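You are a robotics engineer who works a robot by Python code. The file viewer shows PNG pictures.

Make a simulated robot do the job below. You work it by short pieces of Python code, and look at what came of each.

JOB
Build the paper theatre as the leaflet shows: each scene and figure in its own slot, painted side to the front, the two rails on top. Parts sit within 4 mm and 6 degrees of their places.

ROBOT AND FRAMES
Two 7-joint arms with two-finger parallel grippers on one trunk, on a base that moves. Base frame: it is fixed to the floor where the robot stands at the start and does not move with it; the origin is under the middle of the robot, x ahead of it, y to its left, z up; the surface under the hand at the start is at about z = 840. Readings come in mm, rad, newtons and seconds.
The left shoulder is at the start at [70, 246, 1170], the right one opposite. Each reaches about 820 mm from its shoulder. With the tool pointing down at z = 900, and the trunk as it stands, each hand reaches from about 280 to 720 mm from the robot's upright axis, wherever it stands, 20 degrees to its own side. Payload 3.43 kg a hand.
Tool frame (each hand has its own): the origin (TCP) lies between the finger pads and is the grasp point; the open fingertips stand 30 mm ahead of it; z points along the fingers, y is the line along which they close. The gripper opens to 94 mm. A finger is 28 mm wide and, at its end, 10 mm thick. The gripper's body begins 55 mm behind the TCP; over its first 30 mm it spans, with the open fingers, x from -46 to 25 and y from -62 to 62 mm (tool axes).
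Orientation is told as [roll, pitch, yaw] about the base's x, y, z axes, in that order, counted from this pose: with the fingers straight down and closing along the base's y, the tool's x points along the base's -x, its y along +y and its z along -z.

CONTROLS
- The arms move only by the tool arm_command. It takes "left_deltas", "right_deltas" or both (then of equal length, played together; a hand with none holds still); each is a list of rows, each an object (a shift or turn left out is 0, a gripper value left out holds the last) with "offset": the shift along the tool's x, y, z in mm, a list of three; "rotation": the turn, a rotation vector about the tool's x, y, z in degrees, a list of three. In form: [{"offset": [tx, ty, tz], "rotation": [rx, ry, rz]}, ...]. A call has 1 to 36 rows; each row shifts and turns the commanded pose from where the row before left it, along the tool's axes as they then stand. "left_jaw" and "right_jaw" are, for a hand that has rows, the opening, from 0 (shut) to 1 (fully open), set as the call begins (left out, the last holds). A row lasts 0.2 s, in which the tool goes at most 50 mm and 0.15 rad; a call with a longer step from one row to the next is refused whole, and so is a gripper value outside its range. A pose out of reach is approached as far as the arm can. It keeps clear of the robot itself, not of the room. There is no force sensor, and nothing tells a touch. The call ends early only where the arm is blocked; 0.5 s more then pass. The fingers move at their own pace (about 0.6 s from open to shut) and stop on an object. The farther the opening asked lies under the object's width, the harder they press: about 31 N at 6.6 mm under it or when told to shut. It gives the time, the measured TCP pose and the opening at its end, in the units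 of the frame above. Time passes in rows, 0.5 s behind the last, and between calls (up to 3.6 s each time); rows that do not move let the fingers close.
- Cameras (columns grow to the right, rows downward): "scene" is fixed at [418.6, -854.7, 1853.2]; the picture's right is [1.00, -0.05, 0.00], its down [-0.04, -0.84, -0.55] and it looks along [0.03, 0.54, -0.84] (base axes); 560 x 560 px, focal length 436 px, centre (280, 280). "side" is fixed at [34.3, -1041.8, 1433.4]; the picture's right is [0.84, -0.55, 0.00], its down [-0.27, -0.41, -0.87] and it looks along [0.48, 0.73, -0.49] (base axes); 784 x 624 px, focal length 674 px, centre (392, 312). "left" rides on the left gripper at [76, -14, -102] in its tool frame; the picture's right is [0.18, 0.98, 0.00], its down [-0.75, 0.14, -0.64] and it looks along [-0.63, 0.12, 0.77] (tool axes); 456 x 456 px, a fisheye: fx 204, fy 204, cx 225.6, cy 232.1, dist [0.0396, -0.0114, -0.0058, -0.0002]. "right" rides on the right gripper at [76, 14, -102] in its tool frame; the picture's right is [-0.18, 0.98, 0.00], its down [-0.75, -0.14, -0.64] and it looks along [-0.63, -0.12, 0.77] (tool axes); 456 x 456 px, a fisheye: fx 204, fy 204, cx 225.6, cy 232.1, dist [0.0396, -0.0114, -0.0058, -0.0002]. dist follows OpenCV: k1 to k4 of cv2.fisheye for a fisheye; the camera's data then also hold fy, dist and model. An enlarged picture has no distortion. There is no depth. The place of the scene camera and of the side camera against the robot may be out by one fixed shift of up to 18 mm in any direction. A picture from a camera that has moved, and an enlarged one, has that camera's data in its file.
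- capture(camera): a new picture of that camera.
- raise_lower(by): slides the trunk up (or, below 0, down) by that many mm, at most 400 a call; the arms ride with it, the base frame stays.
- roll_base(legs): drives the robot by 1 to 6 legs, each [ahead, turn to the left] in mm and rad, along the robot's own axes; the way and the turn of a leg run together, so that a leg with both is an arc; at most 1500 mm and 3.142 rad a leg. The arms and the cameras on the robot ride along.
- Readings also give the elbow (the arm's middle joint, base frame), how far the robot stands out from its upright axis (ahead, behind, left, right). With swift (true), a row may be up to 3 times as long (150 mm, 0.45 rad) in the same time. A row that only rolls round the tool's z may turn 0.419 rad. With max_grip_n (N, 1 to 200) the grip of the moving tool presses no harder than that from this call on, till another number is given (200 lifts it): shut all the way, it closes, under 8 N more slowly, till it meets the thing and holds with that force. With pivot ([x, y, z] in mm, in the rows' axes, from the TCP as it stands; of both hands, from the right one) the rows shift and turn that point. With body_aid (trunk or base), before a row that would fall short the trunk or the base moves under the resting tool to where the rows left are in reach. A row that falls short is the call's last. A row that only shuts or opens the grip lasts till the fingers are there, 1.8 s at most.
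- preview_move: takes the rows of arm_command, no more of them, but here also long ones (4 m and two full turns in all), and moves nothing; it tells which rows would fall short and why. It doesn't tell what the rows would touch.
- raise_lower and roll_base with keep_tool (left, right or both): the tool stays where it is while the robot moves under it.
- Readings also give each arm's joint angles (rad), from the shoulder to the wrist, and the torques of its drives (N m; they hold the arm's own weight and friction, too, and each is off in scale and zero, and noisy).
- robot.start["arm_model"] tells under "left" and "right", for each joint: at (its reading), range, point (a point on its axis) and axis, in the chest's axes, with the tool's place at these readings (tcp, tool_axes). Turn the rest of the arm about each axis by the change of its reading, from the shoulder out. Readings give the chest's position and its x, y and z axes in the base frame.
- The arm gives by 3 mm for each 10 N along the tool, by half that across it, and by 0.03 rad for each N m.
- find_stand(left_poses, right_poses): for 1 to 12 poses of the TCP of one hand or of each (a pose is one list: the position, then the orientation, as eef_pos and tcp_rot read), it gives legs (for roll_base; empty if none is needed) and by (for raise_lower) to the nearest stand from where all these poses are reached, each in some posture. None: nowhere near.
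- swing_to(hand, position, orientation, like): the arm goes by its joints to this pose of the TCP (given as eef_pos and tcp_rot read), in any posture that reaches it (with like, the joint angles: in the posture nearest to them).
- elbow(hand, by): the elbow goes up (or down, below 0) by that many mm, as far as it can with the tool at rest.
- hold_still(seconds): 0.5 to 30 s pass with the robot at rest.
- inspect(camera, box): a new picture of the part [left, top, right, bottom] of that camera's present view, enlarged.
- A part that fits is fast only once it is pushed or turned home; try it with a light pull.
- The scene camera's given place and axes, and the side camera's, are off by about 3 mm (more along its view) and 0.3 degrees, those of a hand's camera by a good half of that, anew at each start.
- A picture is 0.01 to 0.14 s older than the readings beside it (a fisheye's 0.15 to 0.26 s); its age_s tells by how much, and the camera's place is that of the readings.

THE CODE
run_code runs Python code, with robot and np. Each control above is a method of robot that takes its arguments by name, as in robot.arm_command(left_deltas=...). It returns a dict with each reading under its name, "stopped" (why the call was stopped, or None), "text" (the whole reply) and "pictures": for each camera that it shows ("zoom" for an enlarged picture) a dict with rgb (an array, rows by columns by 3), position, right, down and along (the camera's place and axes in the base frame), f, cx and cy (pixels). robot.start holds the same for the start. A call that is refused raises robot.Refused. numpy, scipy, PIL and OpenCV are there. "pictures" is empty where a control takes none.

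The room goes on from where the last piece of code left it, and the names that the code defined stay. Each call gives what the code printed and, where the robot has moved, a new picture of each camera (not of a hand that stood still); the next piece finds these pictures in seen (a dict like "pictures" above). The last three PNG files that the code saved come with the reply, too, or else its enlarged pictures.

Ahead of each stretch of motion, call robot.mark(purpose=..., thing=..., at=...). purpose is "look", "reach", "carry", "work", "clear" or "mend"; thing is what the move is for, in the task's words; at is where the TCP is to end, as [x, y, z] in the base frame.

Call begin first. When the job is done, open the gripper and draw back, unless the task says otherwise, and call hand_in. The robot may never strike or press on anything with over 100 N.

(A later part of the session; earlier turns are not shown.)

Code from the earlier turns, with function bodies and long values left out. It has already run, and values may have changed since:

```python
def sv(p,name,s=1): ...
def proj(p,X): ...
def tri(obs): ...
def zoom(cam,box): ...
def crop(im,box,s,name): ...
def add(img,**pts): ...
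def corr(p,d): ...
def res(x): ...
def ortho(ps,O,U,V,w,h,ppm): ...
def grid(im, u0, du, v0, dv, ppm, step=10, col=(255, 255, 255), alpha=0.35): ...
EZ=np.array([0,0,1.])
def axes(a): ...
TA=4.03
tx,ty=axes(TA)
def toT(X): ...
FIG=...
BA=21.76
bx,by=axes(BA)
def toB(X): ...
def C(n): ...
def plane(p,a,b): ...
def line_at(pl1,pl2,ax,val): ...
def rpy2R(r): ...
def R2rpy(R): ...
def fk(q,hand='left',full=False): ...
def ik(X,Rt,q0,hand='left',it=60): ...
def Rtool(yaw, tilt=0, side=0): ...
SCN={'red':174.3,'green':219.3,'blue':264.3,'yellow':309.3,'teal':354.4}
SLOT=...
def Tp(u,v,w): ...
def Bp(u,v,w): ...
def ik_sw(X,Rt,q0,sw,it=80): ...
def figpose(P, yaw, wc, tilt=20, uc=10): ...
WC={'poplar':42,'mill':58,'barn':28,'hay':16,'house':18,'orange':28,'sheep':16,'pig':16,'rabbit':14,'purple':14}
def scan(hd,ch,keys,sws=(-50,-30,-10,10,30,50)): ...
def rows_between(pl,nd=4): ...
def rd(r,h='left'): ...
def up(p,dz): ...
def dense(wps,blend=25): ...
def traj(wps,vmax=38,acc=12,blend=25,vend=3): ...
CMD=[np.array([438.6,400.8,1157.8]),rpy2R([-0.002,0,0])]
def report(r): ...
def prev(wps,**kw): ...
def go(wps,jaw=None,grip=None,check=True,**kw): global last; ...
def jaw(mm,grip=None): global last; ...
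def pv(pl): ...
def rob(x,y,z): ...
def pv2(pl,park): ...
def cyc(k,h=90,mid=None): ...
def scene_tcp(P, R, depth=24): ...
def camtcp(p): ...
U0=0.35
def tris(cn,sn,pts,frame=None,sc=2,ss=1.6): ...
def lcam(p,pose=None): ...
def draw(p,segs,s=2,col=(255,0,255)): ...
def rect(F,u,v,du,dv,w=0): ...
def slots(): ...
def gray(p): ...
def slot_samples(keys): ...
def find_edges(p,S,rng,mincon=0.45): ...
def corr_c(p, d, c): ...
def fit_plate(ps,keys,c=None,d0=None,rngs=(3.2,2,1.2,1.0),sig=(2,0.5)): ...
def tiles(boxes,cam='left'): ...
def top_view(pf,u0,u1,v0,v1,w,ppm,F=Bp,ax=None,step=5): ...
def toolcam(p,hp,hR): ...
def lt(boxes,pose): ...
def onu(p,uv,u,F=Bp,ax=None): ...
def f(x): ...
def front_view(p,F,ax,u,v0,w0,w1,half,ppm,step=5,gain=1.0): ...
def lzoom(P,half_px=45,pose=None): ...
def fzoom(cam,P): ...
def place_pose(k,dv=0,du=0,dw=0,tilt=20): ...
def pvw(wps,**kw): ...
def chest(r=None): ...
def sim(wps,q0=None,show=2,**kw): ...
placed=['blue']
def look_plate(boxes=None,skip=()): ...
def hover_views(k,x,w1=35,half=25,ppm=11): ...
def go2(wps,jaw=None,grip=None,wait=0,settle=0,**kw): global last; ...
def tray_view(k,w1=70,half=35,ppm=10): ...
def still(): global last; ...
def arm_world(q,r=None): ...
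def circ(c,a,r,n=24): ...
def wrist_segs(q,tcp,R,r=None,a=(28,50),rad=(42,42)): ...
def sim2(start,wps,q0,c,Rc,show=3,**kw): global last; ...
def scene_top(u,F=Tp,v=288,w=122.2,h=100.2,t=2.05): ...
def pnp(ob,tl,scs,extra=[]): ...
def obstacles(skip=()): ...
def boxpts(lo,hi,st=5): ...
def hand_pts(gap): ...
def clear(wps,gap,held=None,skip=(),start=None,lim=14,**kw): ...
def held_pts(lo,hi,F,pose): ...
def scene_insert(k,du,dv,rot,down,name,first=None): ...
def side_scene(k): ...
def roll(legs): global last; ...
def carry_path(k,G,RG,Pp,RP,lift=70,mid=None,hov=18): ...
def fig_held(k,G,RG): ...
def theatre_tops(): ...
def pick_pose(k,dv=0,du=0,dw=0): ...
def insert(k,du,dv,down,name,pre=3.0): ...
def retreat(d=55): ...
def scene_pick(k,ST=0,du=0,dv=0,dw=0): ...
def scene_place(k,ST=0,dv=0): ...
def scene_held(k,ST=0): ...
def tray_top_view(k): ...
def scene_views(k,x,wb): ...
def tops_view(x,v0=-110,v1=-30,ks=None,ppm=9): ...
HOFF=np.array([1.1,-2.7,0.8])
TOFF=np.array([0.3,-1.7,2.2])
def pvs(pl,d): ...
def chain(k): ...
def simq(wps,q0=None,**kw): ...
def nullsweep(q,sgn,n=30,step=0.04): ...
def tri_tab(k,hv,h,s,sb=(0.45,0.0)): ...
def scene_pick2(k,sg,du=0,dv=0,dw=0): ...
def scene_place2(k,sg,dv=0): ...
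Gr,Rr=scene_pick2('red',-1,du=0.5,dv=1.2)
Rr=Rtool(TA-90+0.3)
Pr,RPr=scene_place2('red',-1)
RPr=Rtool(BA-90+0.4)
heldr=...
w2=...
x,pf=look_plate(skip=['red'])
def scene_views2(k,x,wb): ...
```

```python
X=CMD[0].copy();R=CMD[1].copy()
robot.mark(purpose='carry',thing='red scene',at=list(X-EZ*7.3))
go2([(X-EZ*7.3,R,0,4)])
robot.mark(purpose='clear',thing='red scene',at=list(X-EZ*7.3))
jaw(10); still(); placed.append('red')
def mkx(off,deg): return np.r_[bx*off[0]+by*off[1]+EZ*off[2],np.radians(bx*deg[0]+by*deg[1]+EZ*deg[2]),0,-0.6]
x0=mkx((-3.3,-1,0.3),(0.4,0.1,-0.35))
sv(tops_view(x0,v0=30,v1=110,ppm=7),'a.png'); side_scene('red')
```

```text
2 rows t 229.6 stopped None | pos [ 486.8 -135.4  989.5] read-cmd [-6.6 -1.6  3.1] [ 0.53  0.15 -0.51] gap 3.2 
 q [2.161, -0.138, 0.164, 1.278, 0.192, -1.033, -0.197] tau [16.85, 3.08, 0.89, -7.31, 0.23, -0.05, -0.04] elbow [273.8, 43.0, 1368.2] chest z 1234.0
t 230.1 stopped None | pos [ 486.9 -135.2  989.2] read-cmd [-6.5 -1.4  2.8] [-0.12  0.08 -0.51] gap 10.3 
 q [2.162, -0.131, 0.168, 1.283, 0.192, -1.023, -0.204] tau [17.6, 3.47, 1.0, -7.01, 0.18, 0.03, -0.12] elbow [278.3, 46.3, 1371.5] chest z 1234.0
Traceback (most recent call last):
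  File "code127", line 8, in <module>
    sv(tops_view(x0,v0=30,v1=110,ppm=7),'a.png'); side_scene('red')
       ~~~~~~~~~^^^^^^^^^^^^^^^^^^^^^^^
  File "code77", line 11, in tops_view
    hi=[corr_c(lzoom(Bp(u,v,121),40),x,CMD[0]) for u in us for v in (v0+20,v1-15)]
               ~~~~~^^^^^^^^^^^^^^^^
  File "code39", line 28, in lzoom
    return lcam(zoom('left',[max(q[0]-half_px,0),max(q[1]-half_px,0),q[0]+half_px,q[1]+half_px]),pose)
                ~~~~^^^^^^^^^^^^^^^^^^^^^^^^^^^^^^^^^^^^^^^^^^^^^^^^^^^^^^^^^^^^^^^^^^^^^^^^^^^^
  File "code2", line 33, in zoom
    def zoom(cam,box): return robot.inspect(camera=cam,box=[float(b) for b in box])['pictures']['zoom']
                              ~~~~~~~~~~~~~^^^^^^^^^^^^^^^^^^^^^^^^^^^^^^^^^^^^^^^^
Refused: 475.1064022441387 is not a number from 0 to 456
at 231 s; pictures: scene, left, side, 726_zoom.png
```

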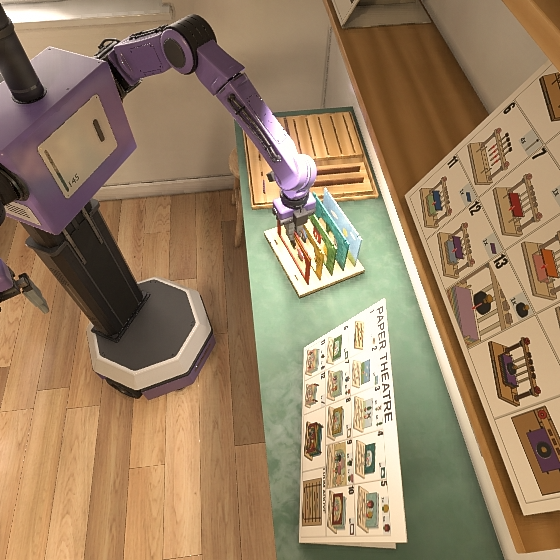

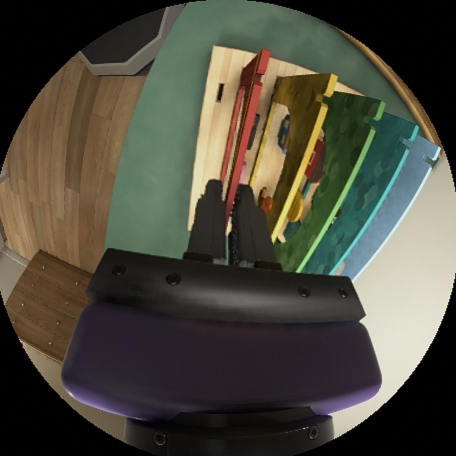

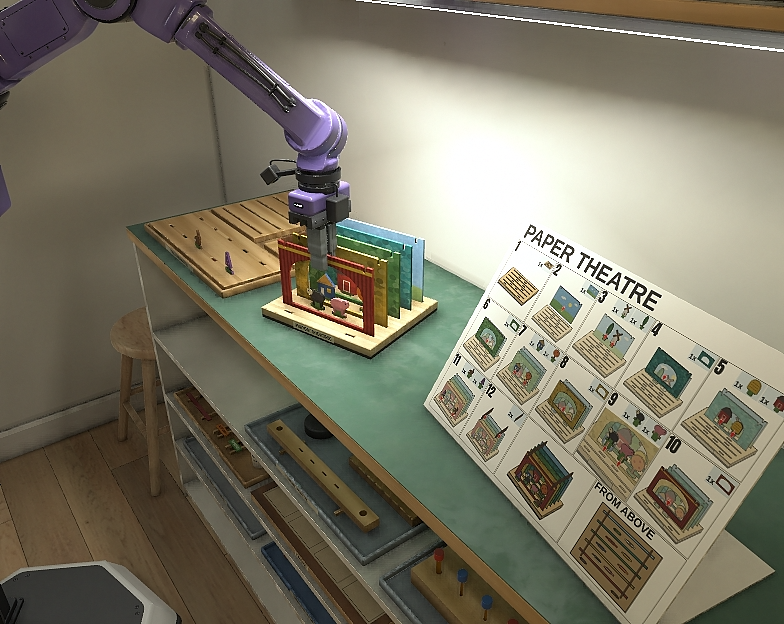

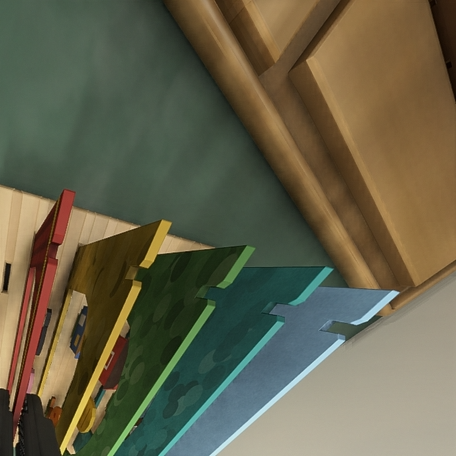

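```python
def lzoom(P,half_px=40,pose=None,_old=lzoom):
    p0=lcam(seen['left']); q=proj(p0,np.array([P]))[0]
    return lcam(zoom('left',[max(q[0]-half_px,0),max(q[1]-half_px,0),min(q[0]+half_px,456),min(q[1]+half_px,456)]),pose)
x0=mkx((-3.3,-1,0.3),(-0.1,0.1,-0.35))
sv(tops_view(x0,v0=30,v1=110,ppm=7),'a.png'); side_scene('red')
```

```text
at 231 s; pictures: a.png, b.png
```

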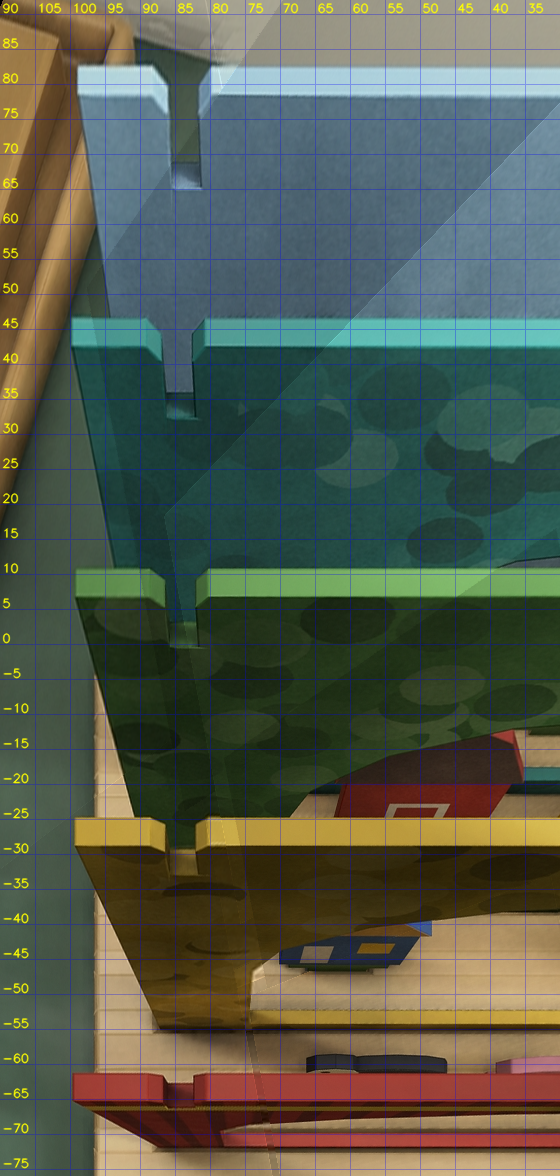

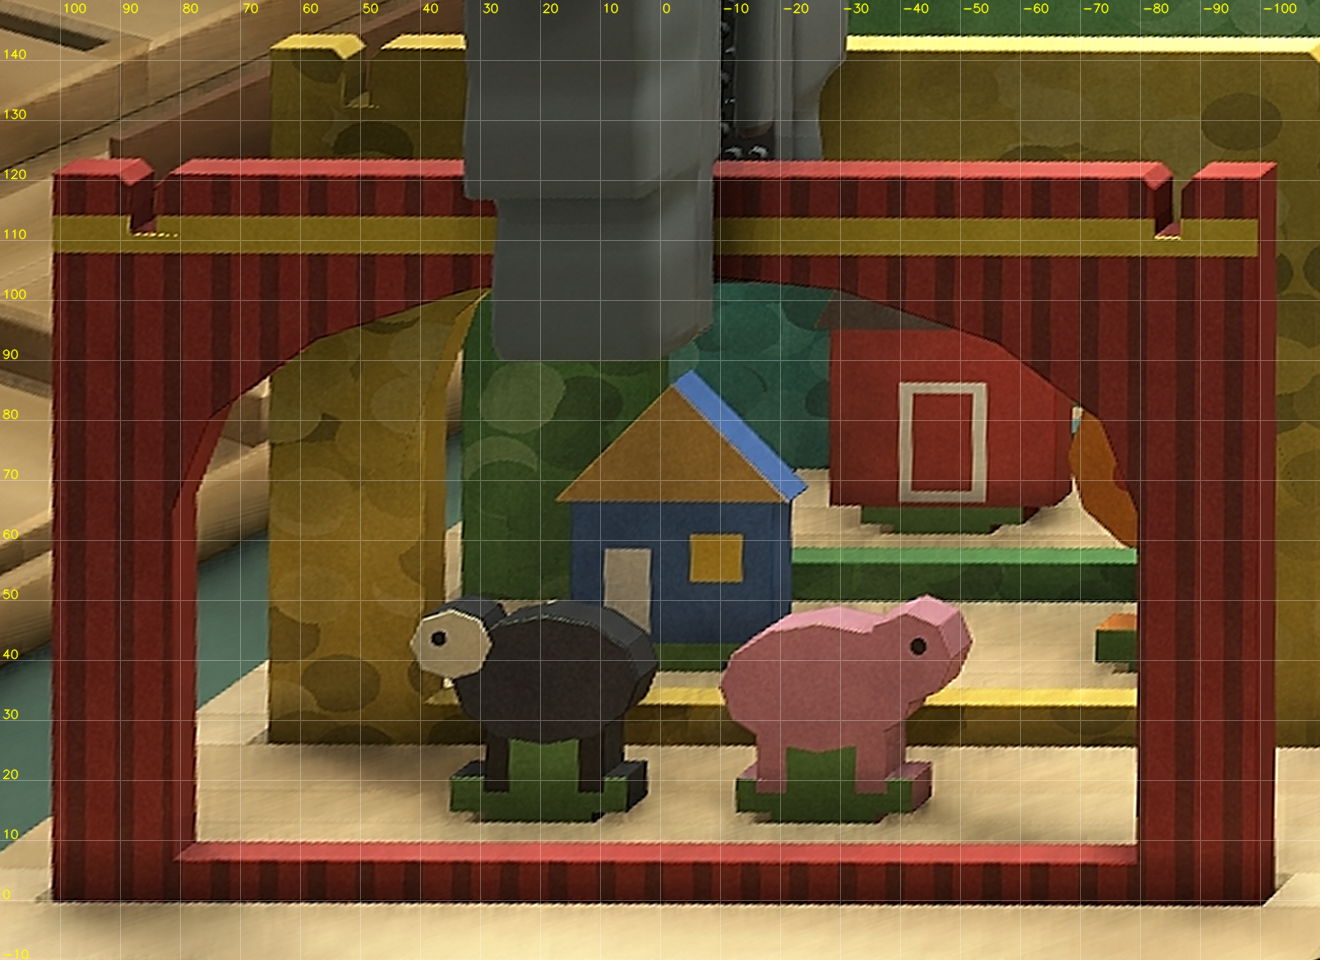

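```python
WC['purple']=15; WC['rabbit']=15.3
TOFF[:]=[-2.0,-0.8,1.0]
X=CMD[0].copy();R=CMD[1].copy()
G,RG=pick_pose('purple')
w=[(X+EZ*42,R,14,14),(Bp(-88,130,165),Rtool(-32,10),50),(G-RG[:,2]*75-ty*10+tx*8,Rtool(0,22),30),(G-RG[:,2]*24,RG,0,16)]
print(pvw(w)); clear(w,34,lim=18); print(simq(w)[::2].round(2)); print(toB(G))
```

```text
(18, 'every row is in reach')
rows 18
   ('finger', 'red') 1:11 2:11 3:12 4:18 6:16 7:14 8:13 9:14
   ('finger', 'yellow') 1:3 2:3 3:4 4:14 5:17
   ('finger', 'purple') 16:14 17:1 18:1
[[ 2.16 -0.13  0.16  1.26  0.2  -1.05 -0.19]
 [ 2.23 -0.12  0.17  1.28  0.22 -1.1  -0.18]
 [ 2.31 -0.11  0.16  1.43  0.22 -1.   -0.14]
 [ 2.48 -0.11  0.11  1.73  0.23 -0.74 -0.07]
 [ 2.61 -0.1   0.06  2.    0.27 -0.5  -0.01]
 [ 2.65 -0.1  -0.02  2.24  0.28 -0.19  0.  ]
 [ 2.61 -0.03 -0.1   2.39  0.26  0.13 -0.02]
 [ 2.54  0.01 -0.13  2.41  0.24  0.28 -0.02]
 [ 2.42  0.06 -0.14  2.36  0.21  0.38 -0.03]]
[-44.38252825 278.24003351  34.91469928]
at 231 s; pictures: scene, side
```

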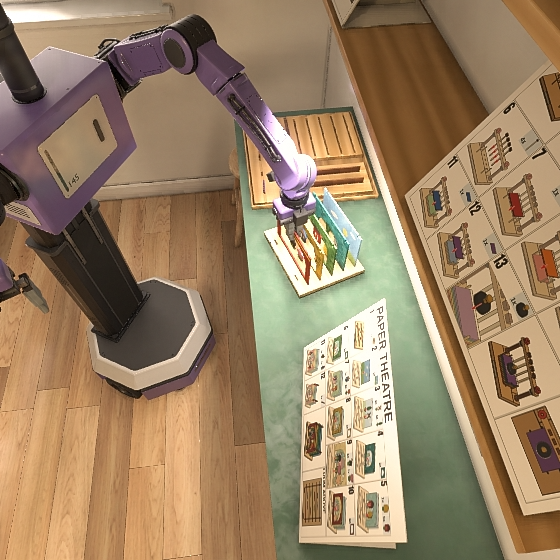

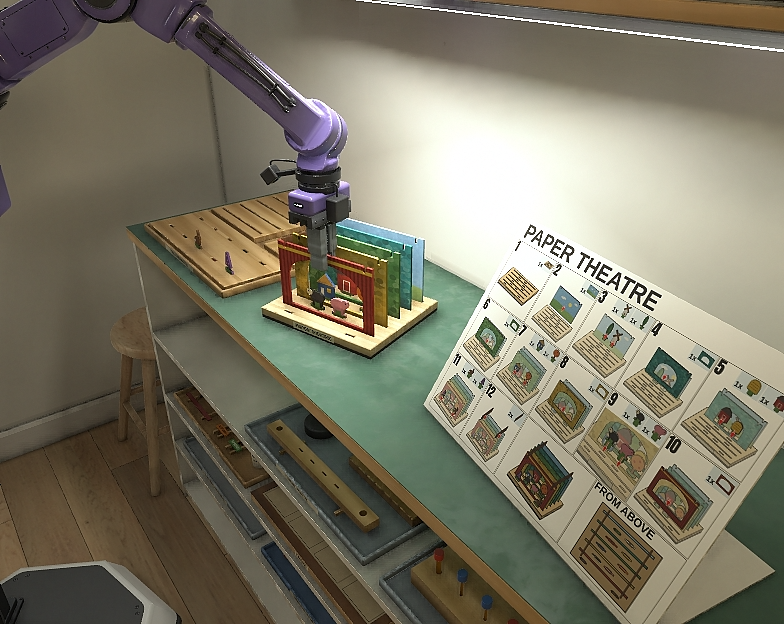

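```python
robot.mark(purpose='reach',thing='purple tree',at=list(G-RG[:,2]*24))
go2(w,jaw=33); still()
u,v=FIG['purple']
a=tray_view('purple',w1=55,half=28,ppm=12)
b=front_view(fzoom('side',Tp(u-2,v,20)),Tp,(tx,ty),u-2,v,-8,55,28,12)
sv(np.hstack([a,b]),'a.png')
```

```text
18 rows t 234.7 stopped None | pos [391.2 127.5 919.6] read-cmd [-4.6 -1.3  3.4] [-0.01  0.08 -0.36] gap 33.0 
 q [2.398, 0.065, -0.141, 2.363, 0.187, 0.408, -0.01] tau [10.65, -1.01, 0.1, -2.17, 0.29, 0.34, -0.01] elbow [273.1, 121.0, 1424.9] chest z 1234.0
at 235 s; pictures: scene, left, side, a.png
```

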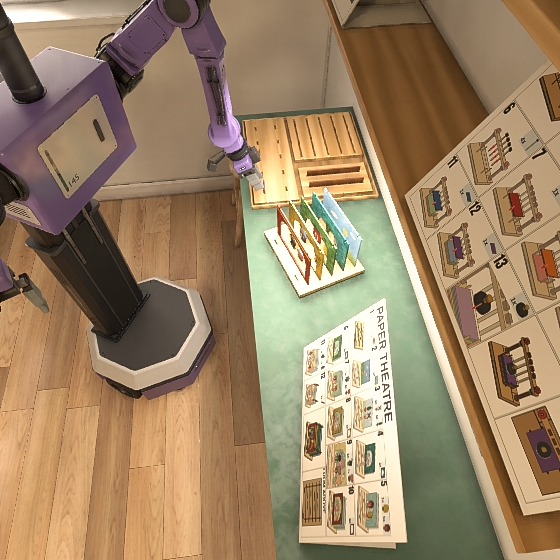

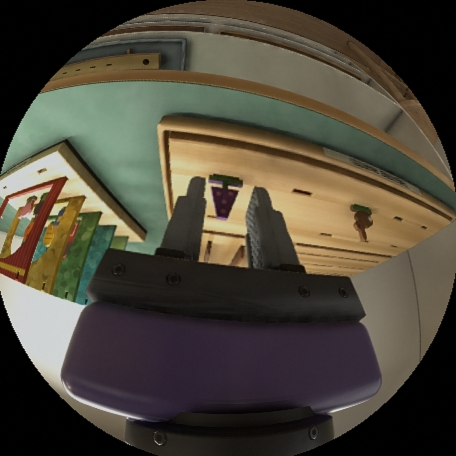

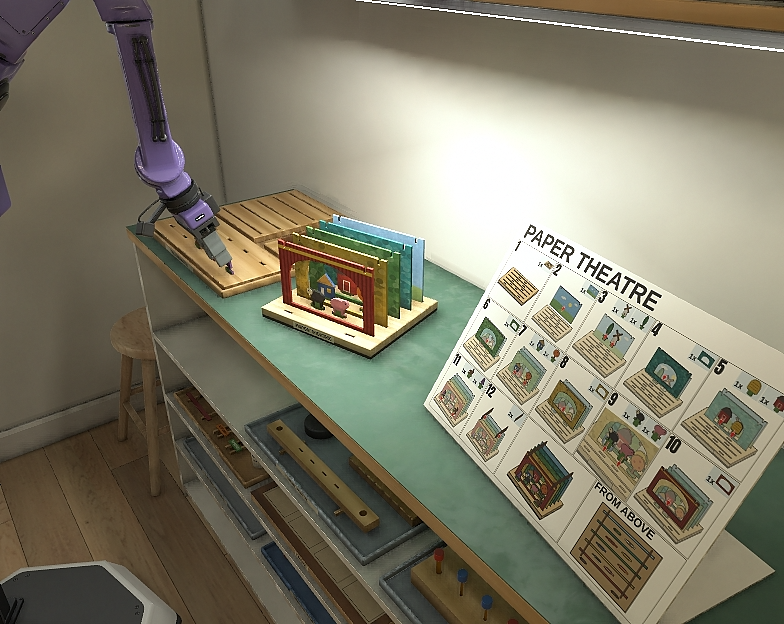

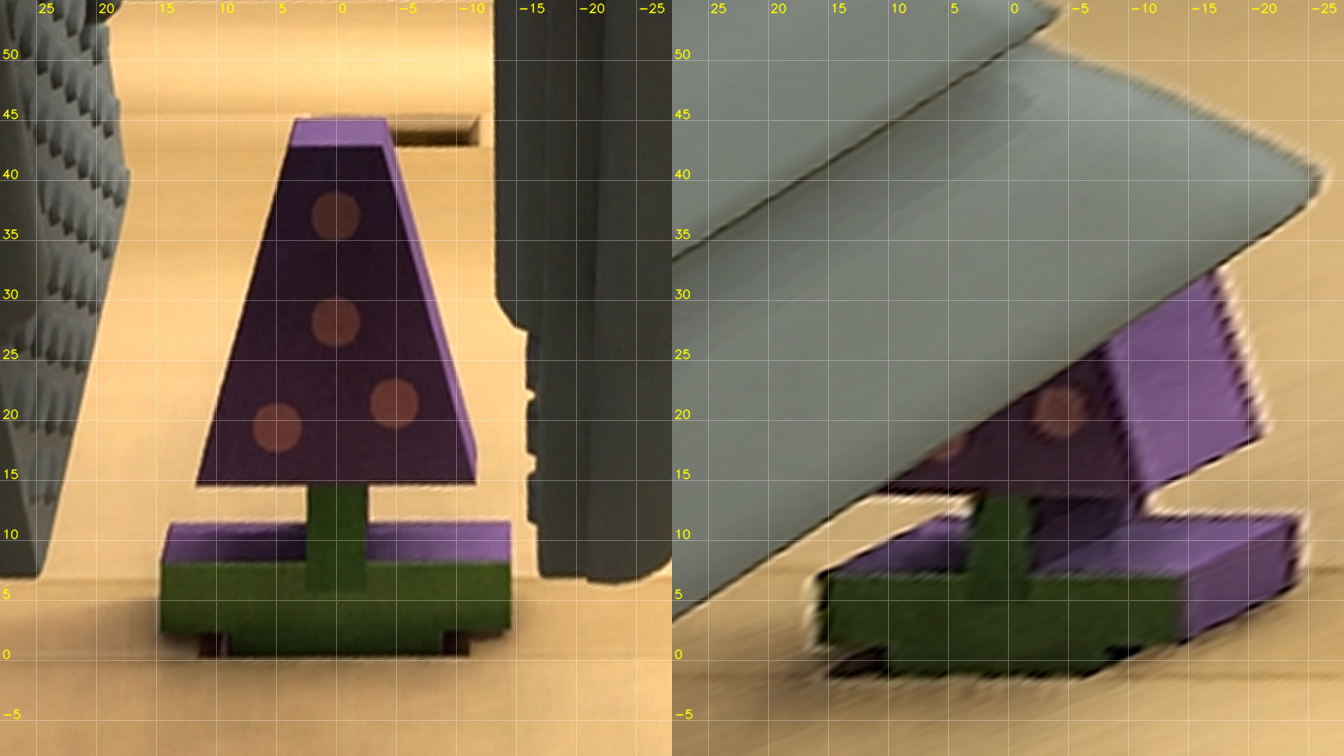

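```python
TOFF[:]=[-3.5,0.0,1.7]; WC['purple']=14.6; HOFF[:]=[-3.3,-0.8,-0.3]
G,RG=pick_pose('purple'); Pp,RP=place_pose('purple',tilt=23)
robot.mark(purpose='reach',thing='purple tree',at=list(G))
go2([(G,RG,0,12)]); jaw(0,grip=14)
w2=[(G+EZ*17,RG,0,10),(G+EZ*42,RG,18),(Bp(-112,170,85),Rtool(15,23),40),(Pp+EZ*42-bx*14+by*14,RP,22),(Pp+EZ*29-bx*1.0,RP,8),(Pp+EZ*18.5,RP,0,12)]
print(pvw(w2)); clear(w2,23,held=fig_held('purple',G,RG),skip=('purple',),lim=22); print(simq(w2)[::2].round(2))
sv(tray_view('purple',w1=55,half=28,ppm=12),'a.png')
```

```text
3 rows t 236.1 stopped None | pos [402.5 129.3 896.8] read-cmd [-4.2  0.6  3.8] [-0.06  0.14 -0.39] gap 33.0 
 q [2.304, 0.091, -0.138, 2.29, 0.166, 0.435, -0.016] tau [11.16, -0.16, -0.13, -2.28, 0.1, 0.41, -0.13] elbow [290.6, 119.7, 1405.8] chest z 1234.0
t 237.1 stopped None | pos [402.7 129.1 896.6] read-cmd [-4.   0.4  3.6] [-0.    0.02 -0.53] gap 22.7 
 q [2.304, 0.091, -0.138, 2.288, 0.168, 0.435, -0.016] tau [11.62, -1.35, -0.07, -1.8, 0.15, 0.34, -0.09] elbow [289.1, 122.0, 1405.1] chest z 1234.0
(13, 'every row is in reach')
rows 13
   ('finger', 'tray') 1:4 2:13
   ('held', 'tray') 1:0 2:0 3:8 4:21
   ('finger', 'red') 9:21 10:18 11:12 12:6 13:4
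   ('held', 'plate') 12:15 13:6
   ('held', 'red') 12:18 13:16
   ('body', 'red') 13:15
   ('finger', 'sheep') 13:22
[[ 2.32  0.09 -0.14  2.28  0.18  0.41 -0.01]
 [ 2.41  0.06 -0.16  2.33  0.21  0.35 -0.  ]
 [ 2.45 -0.07 -0.09  2.33  0.36  0.27  0.06]
 [ 2.48 -0.4   0.03  2.24  0.71  0.05  0.26]
 [ 2.45 -0.4   0.01  2.01  0.66 -0.26  0.8 ]
 [ 2.33 -0.4   0.    1.81  0.16 -0.37  1.38]
 [ 2.25 -0.4   0.03  1.74 -0.19 -0.39  1.66]]
at 237 s; pictures: scene, left, side, a.png
```

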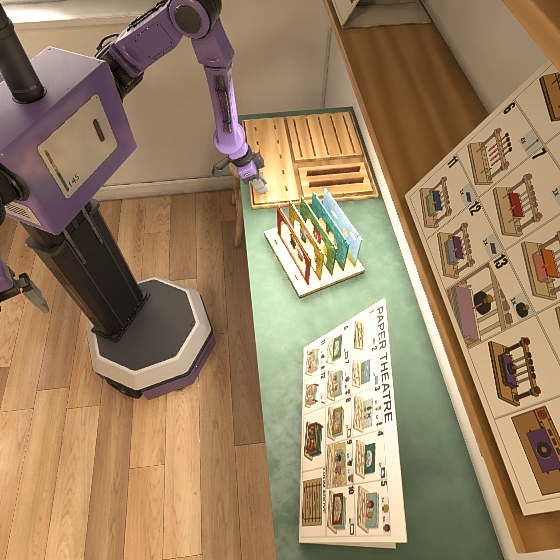

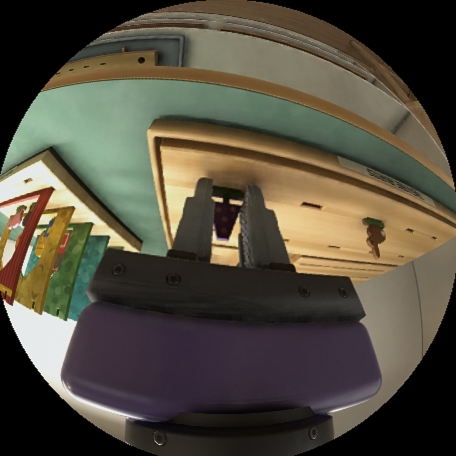

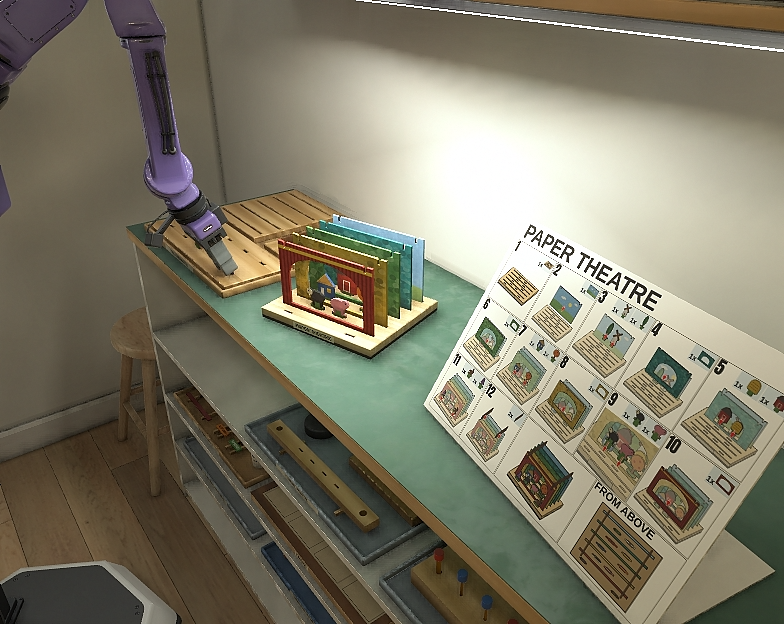

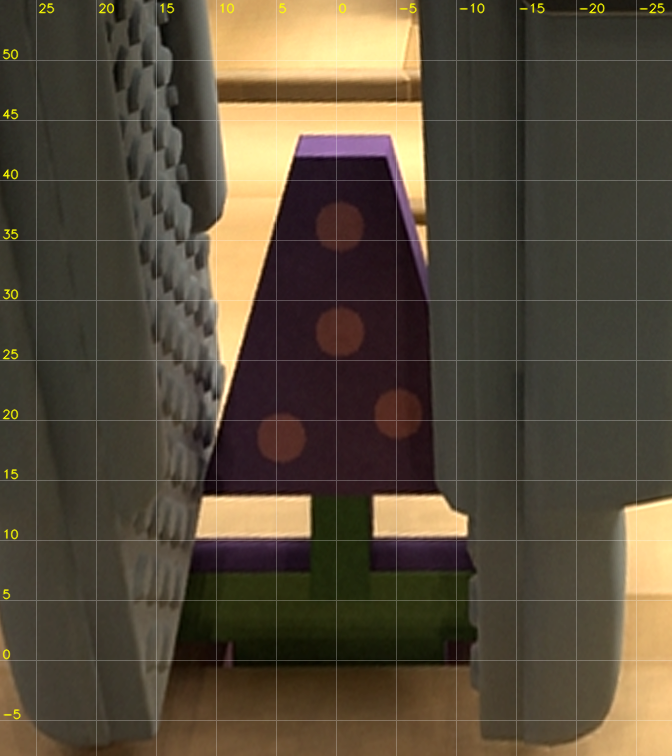

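```python
H=Pp-bx*1.0
w2=[(G+EZ*17,RG,0,10),(G+EZ*42,RG,18),(Bp(-112,170,85),Rtool(15,23),40),(H+EZ*42-bx*14+by*14,RP,22),(H+EZ*29-bx*1.0,RP,8),(H+EZ*18.5,RP,0,12)]
robot.mark(purpose='carry',thing='purple tree',at=list(H+EZ*18.5))
go2(w2); still()
x0=mkx((-3.3,-0.8,-0.3),(0.2,0.1,-0.4))
hv=hover_views('purple',x0)
```

```text
13 rows t 240.9 stopped None | pos [428.1 -83.2 916.6] read-cmd [-6.5 -1.   1.8] [ 0.23  0.42 -0.58] gap 22.7 
 q [2.171, -0.082, 0.351, 1.752, 1.712, 0.731, -1.148] tau [14.66, 2.69, 2.1, -4.96, 0.02, 0.17, -0.1] elbow [281.2, 54.6, 1373.4] chest z 1234.2
at 241 s; pictures: scene, left, side, a.png
```

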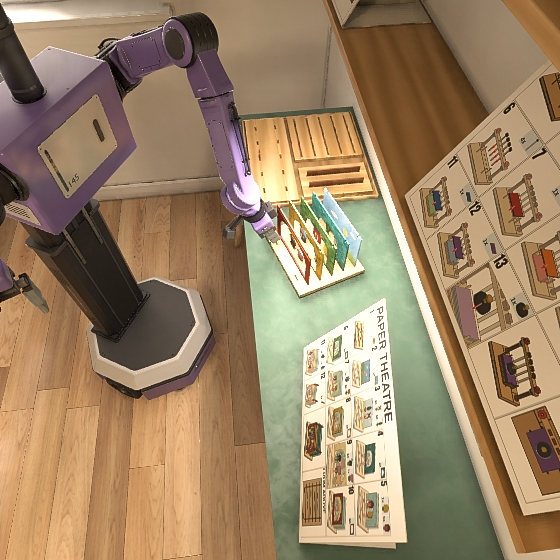

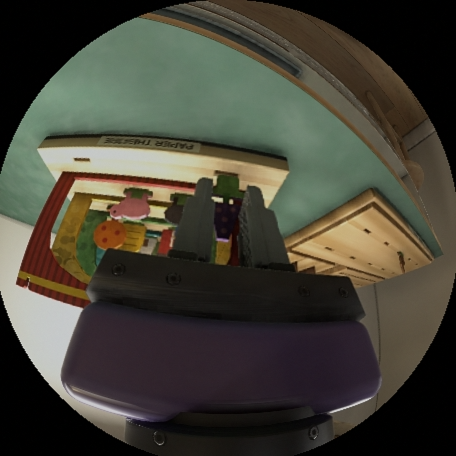

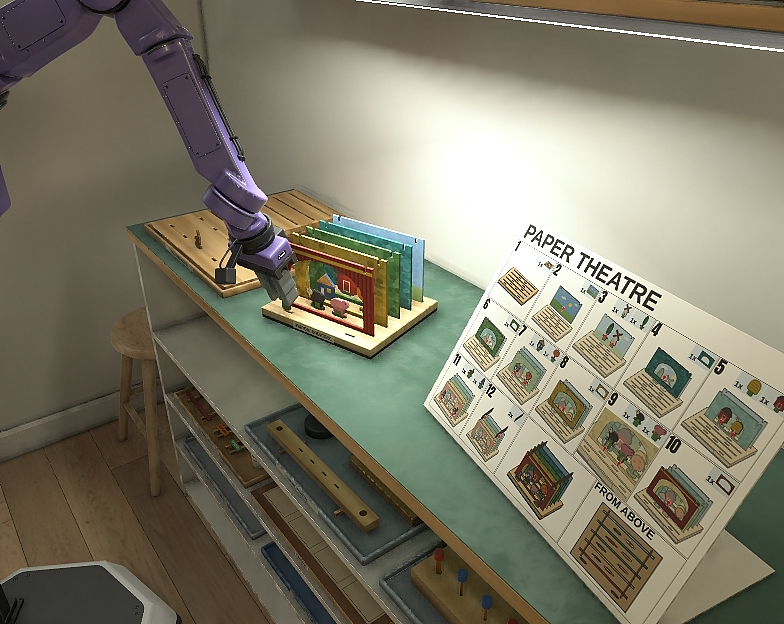

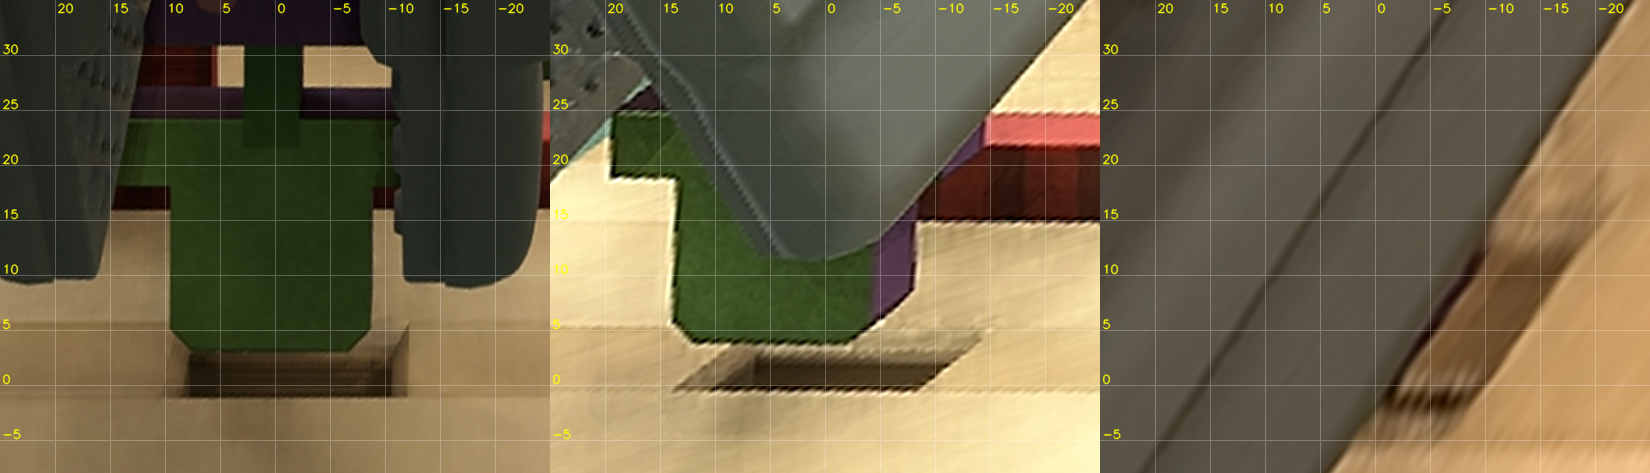

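```python
x1=mkx((-3.7,-0.3,-0.4),(0.2,0.1,-0.4))
hv=hover_views('purple',x1)
tri_tab('purple',hv,(0.95,2.7),(4.65,3.8),sb=(0.45,0.4))
tri_tab('purple',hv,(10.1,17.7),(13.4,18.8),sb=(0.45,0.4))
```

```text
front face off [-3.64  0.5   6.19] resid 0.05
front face off [-3.59  9.36 20.89] resid 0.25
at 241 s; pictures: a.png
```

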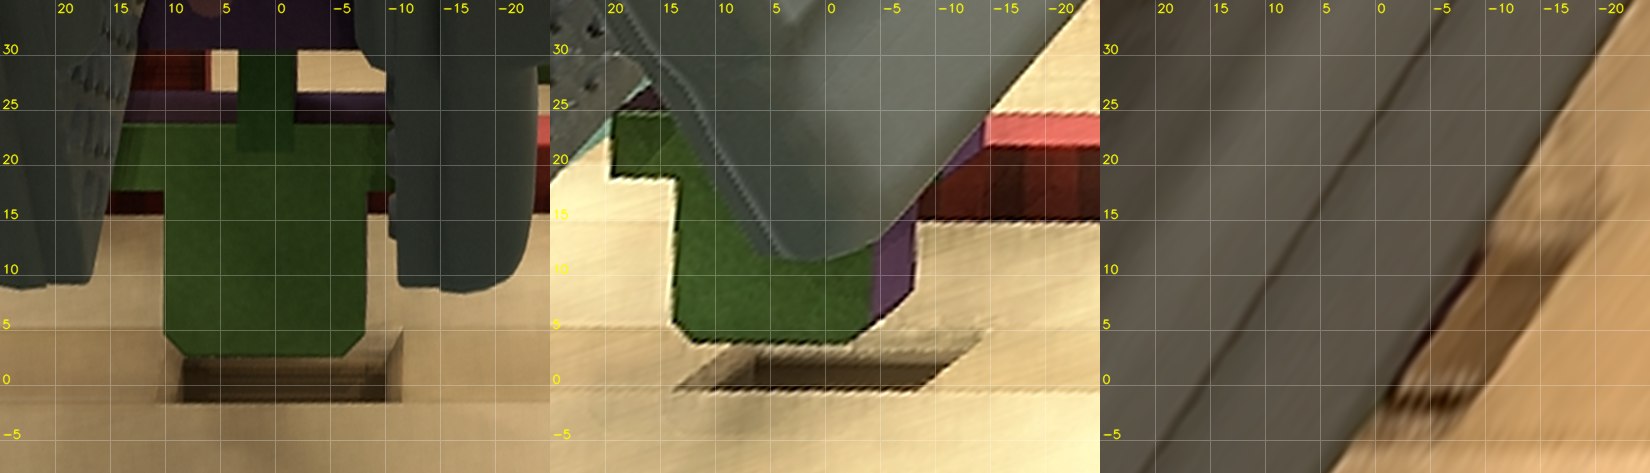

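```python
insert('purple',3.45,-0.5,19.3,'purple tree')
placed.append('purple')
```

```text
6 rows t 243.1 stopped None | pos [430.2 -81.8 899.2] read-cmd [-7.8 -0.5  3.7] [ 0.23  0.42 -0.58] gap 22.7 
 q [2.121, -0.108, 0.321, 1.714, 1.714, 0.696, -1.126] tau [15.49, 3.77, 1.35, -4.44, -0.16, 0.1, -0.12] elbow [283.4, 44.8, 1362.4] chest z 1235.5
at 243 s; pictures: scene, left, side, a.png
```

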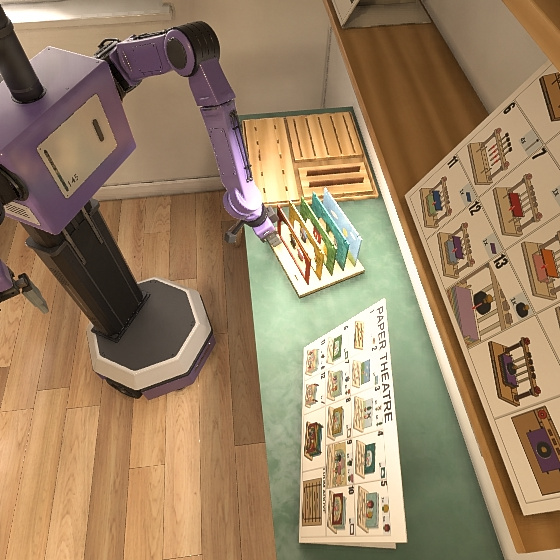

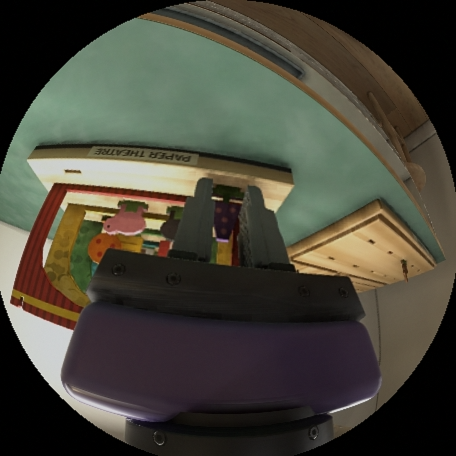

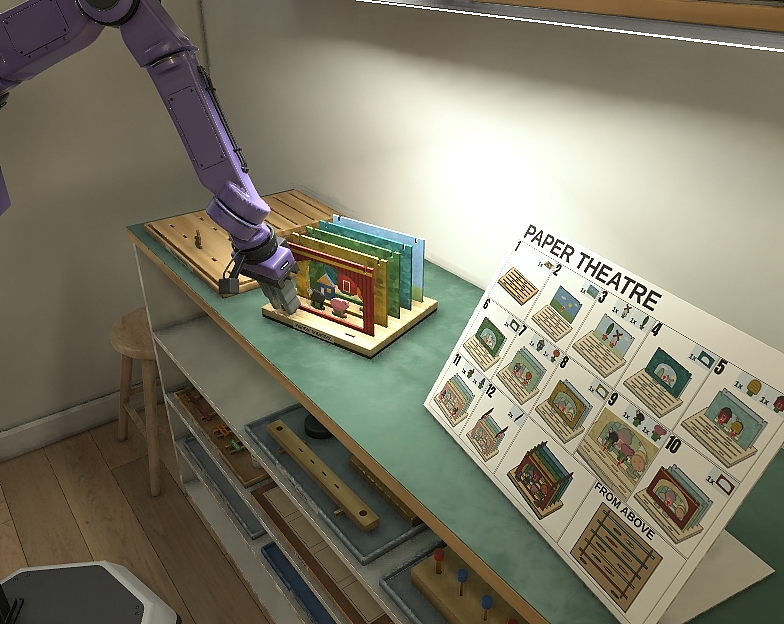

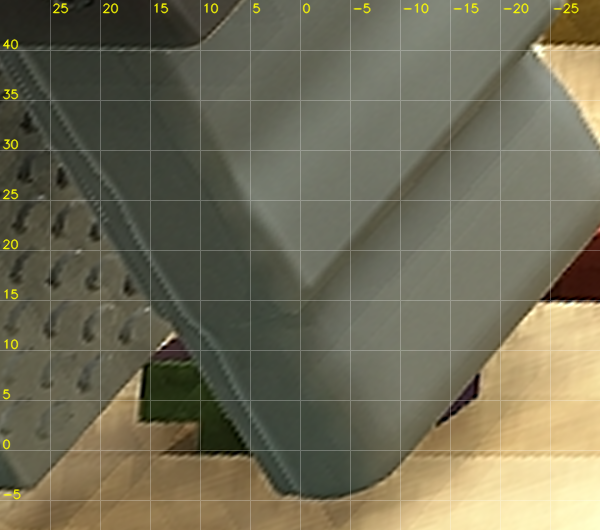

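```python
WC['rabbit']=15.0
G,RG=pick_pose('rabbit',dv=-2.0)
w=[retreat(45),(Bp(-108,170,92),Rtool(15,24),40),(Tp(40,110,98),Rtool(6,23),40),(G+EZ*58-tx*10-ty*6,RG,24),(G-RG[:,2]*22,RG,0,16)]
print(pvw(w)); clear(w,44,skip=('purple',),lim=18); print(simq(w)[::2].round(2))
```

```text
(17, 'every row is in reach')
rows 17
   ('finger', 'red') 1:3 2:7 3:14 4:18
   ('finger', 'plate') 1:5 2:17
   ('body', 'red') 1:10 2:15
   ('finger', 'rabbit') 15:10 16:3 17:4
[[ 2.13 -0.1   0.32  1.71  1.72  0.7  -1.13]
 [ 2.24 -0.08  0.36  1.8   1.74  0.74 -1.15]
 [ 2.34 -0.07  0.31  1.99  1.65  0.62 -1.03]
 [ 2.47 -0.07  0.16  2.23  1.34  0.42 -0.74]
 [ 2.52  0.12 -0.03  2.34  0.9   0.39 -0.59]
 [ 2.6   0.34 -0.27  2.37  0.59  0.36 -0.65]
 [ 2.74  0.53 -0.53  2.41  0.33  0.36 -0.72]
 [ 2.79  0.64 -0.65  2.4   0.19  0.39 -0.77]
 [ 2.73  0.73 -0.64  2.36  0.14  0.45 -0.79]]
at 243 s; pictures: scene, side
```

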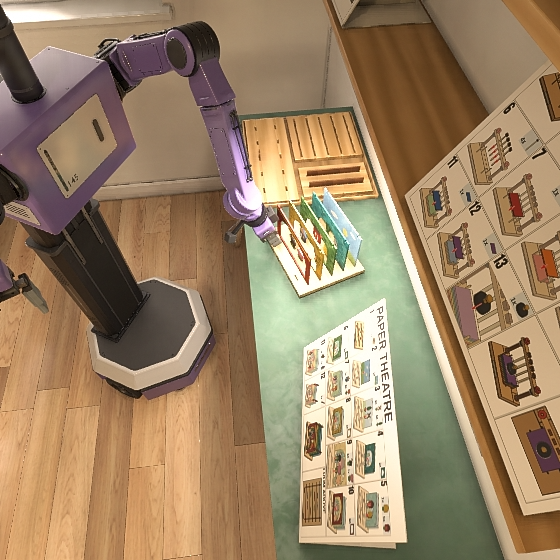

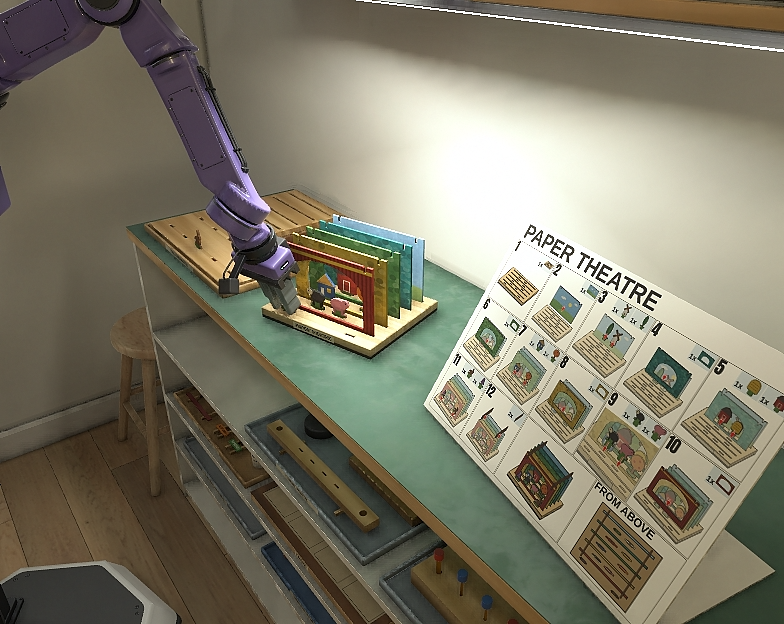

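```python
w[-2]=(G+EZ*60-tx*10-ty*3,RG,22)
robot.mark(purpose='reach',thing='rabbit',at=list(G-RG[:,2]*22))
go2(w,jaw=46,wait=2); still()
u,v=FIG['rabbit']
a=tray_view('rabbit',w1=55,half=28,ppm=12)
u,v=SLOT['purple']; u+=U0
b=front_view(fzoom('side',Bp(u-2,v,20)),Bp,(bx,by),u-2,v,-8,55,28,12)
sv(np.hstack([a,b]),'a.png')
```

```text
19 rows t 247.6 stopped None | pos [384.3 274.8 917.6] read-cmd [-3.4 -1.   3.9] [ 0.1   0.03 -0.32] gap 46.0 
 q [2.761, 0.73, -0.654, 2.379, 0.157, 0.454, -0.826] tau [6.06, -8.08, 2.59, -2.39, -0.03, 0.29, -0.11] elbow [247.1, 335.3, 1413.0] chest z 1234.8
at 248 s; pictures: scene, left, side, a.png
```

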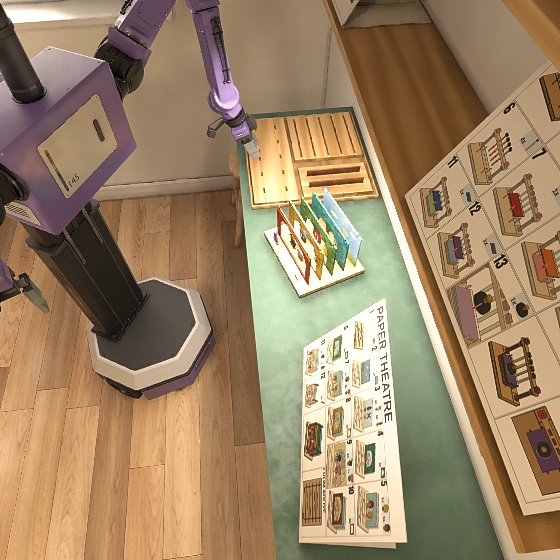

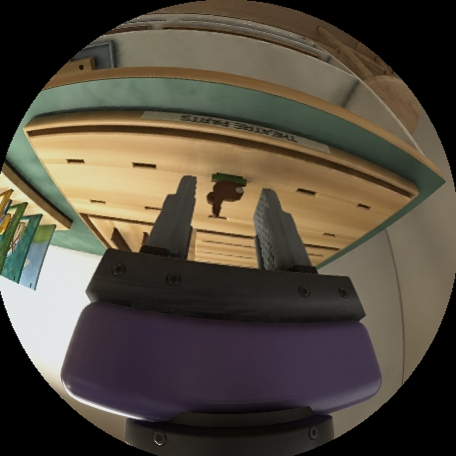

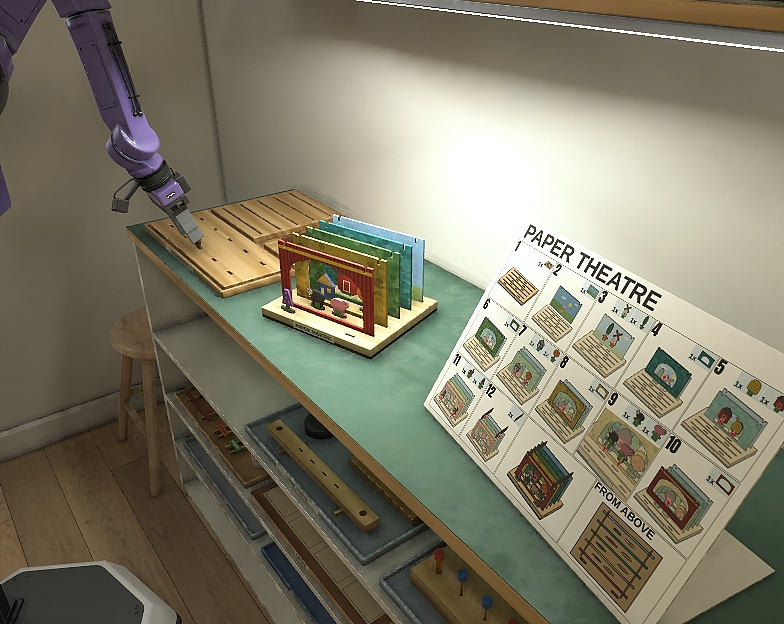

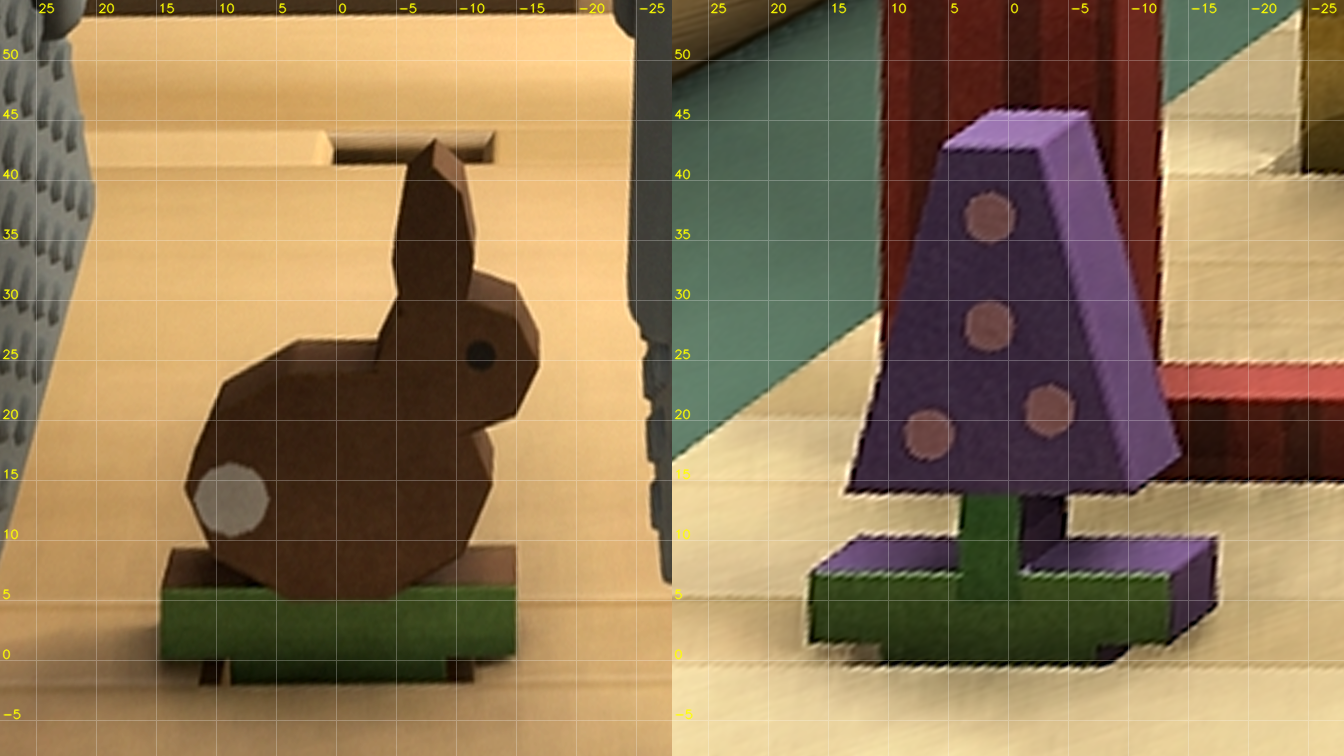

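```python
TOFF[:]=[-1.9,0.1,2.1]; HOFF[:]=[-3.0,-0.3,-0.2]
G,RG=pick_pose('rabbit',dv=-2.0); Pp,RP=place_pose('rabbit',dv=2.0,tilt=23)
robot.mark(purpose='reach',thing='rabbit',at=list(G))
go2([(G,RG,0,12)]); jaw(0,grip=14)
H=Pp-bx*1.0
w2=[(G+EZ*17,RG,0,10),(G+EZ*45,RG,20),(Tp(42,90,92),Rtool(8,25),50),(Bp(-120,140,100),Rtool(17,24),60),(H+EZ*48-bx*18+by*24,RP,30),(H+EZ*29-bx*1.0,RP,8),(H+EZ*18.5,RP,0,12)]
print(pvw(w2)); clear(w2,29,held=fig_held('rabbit',G,RG),skip=('rabbit',),lim=22); print(simq(w2)[::2].round(2))
sv(tray_view('rabbit',w1=55,half=28,ppm=12),'a.png')
```

```text
3 rows t 249.1 stopped None | pos [390.9 274.7 896.6] read-cmd [-3.8 -1.5  3.6] [ 0.1   0.03 -0.32] gap 46.0 
 q [2.677, 0.798, -0.6, 2.32, 0.136, 0.49, -0.84] tau [6.46, -7.23, 2.64, -1.93, -0.04, 0.26, -0.06] elbow [261.0, 343.9, 1393.4] chest z 1234.9
t 250.3 stopped None | pos [391.1 275.2 896.4] read-cmd [-3.6 -1.   3.4] [ 0.05  0.08 -0.57] gap 29.3 
 q [2.677, 0.798, -0.602, 2.318, 0.133, 0.489, -0.838] tau [6.5, -7.35, 2.91, -1.54, 0.11, 0.22, -0.03] elbow [261.0, 343.9, 1393.4] chest z 1234.8
(21, 'every row is in reach')
rows 21
   ('finger', 'tray') 1:4 2:13
   ('held', 'tray') 1:0 2:0 3:8 4:21
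   ('held', 'purple') 14:18 15:16 16:16
   ('finger', 'red') 18:21 19:13 20:7 21:5
   ('held', 'red') 20:17 21:16
   ('held', 'plate') 20:15 21:7
   ('body', 'red') 21:17
[[ 2.68  0.78 -0.6   2.32  0.16  0.47 -0.83]
 [ 2.76  0.69 -0.64  2.36  0.21  0.41 -0.81]
 [ 2.74  0.6  -0.55  2.39  0.31  0.41 -0.78]
 [ 2.6   0.45 -0.28  2.37  0.54  0.47 -0.73]
 [ 2.52  0.23 -0.04  2.33  0.86  0.48 -0.7 ]
 [ 2.48  0.04  0.15  2.25  1.26  0.5  -0.79]
 [ 2.4  -0.03  0.32  2.07  1.57  0.64 -1.  ]
 [ 2.25 -0.08  0.42  1.78  1.73  0.8  -1.21]
 [ 2.08 -0.15  0.46  1.42  1.82  0.97 -1.42]
 [ 1.9  -0.21  0.46  1.11  1.85  1.08 -1.59]
 [ 1.82 -0.23  0.44  1.    1.85  1.09 -1.63]]
at 250 s; pictures: scene, left, side, a.png
```

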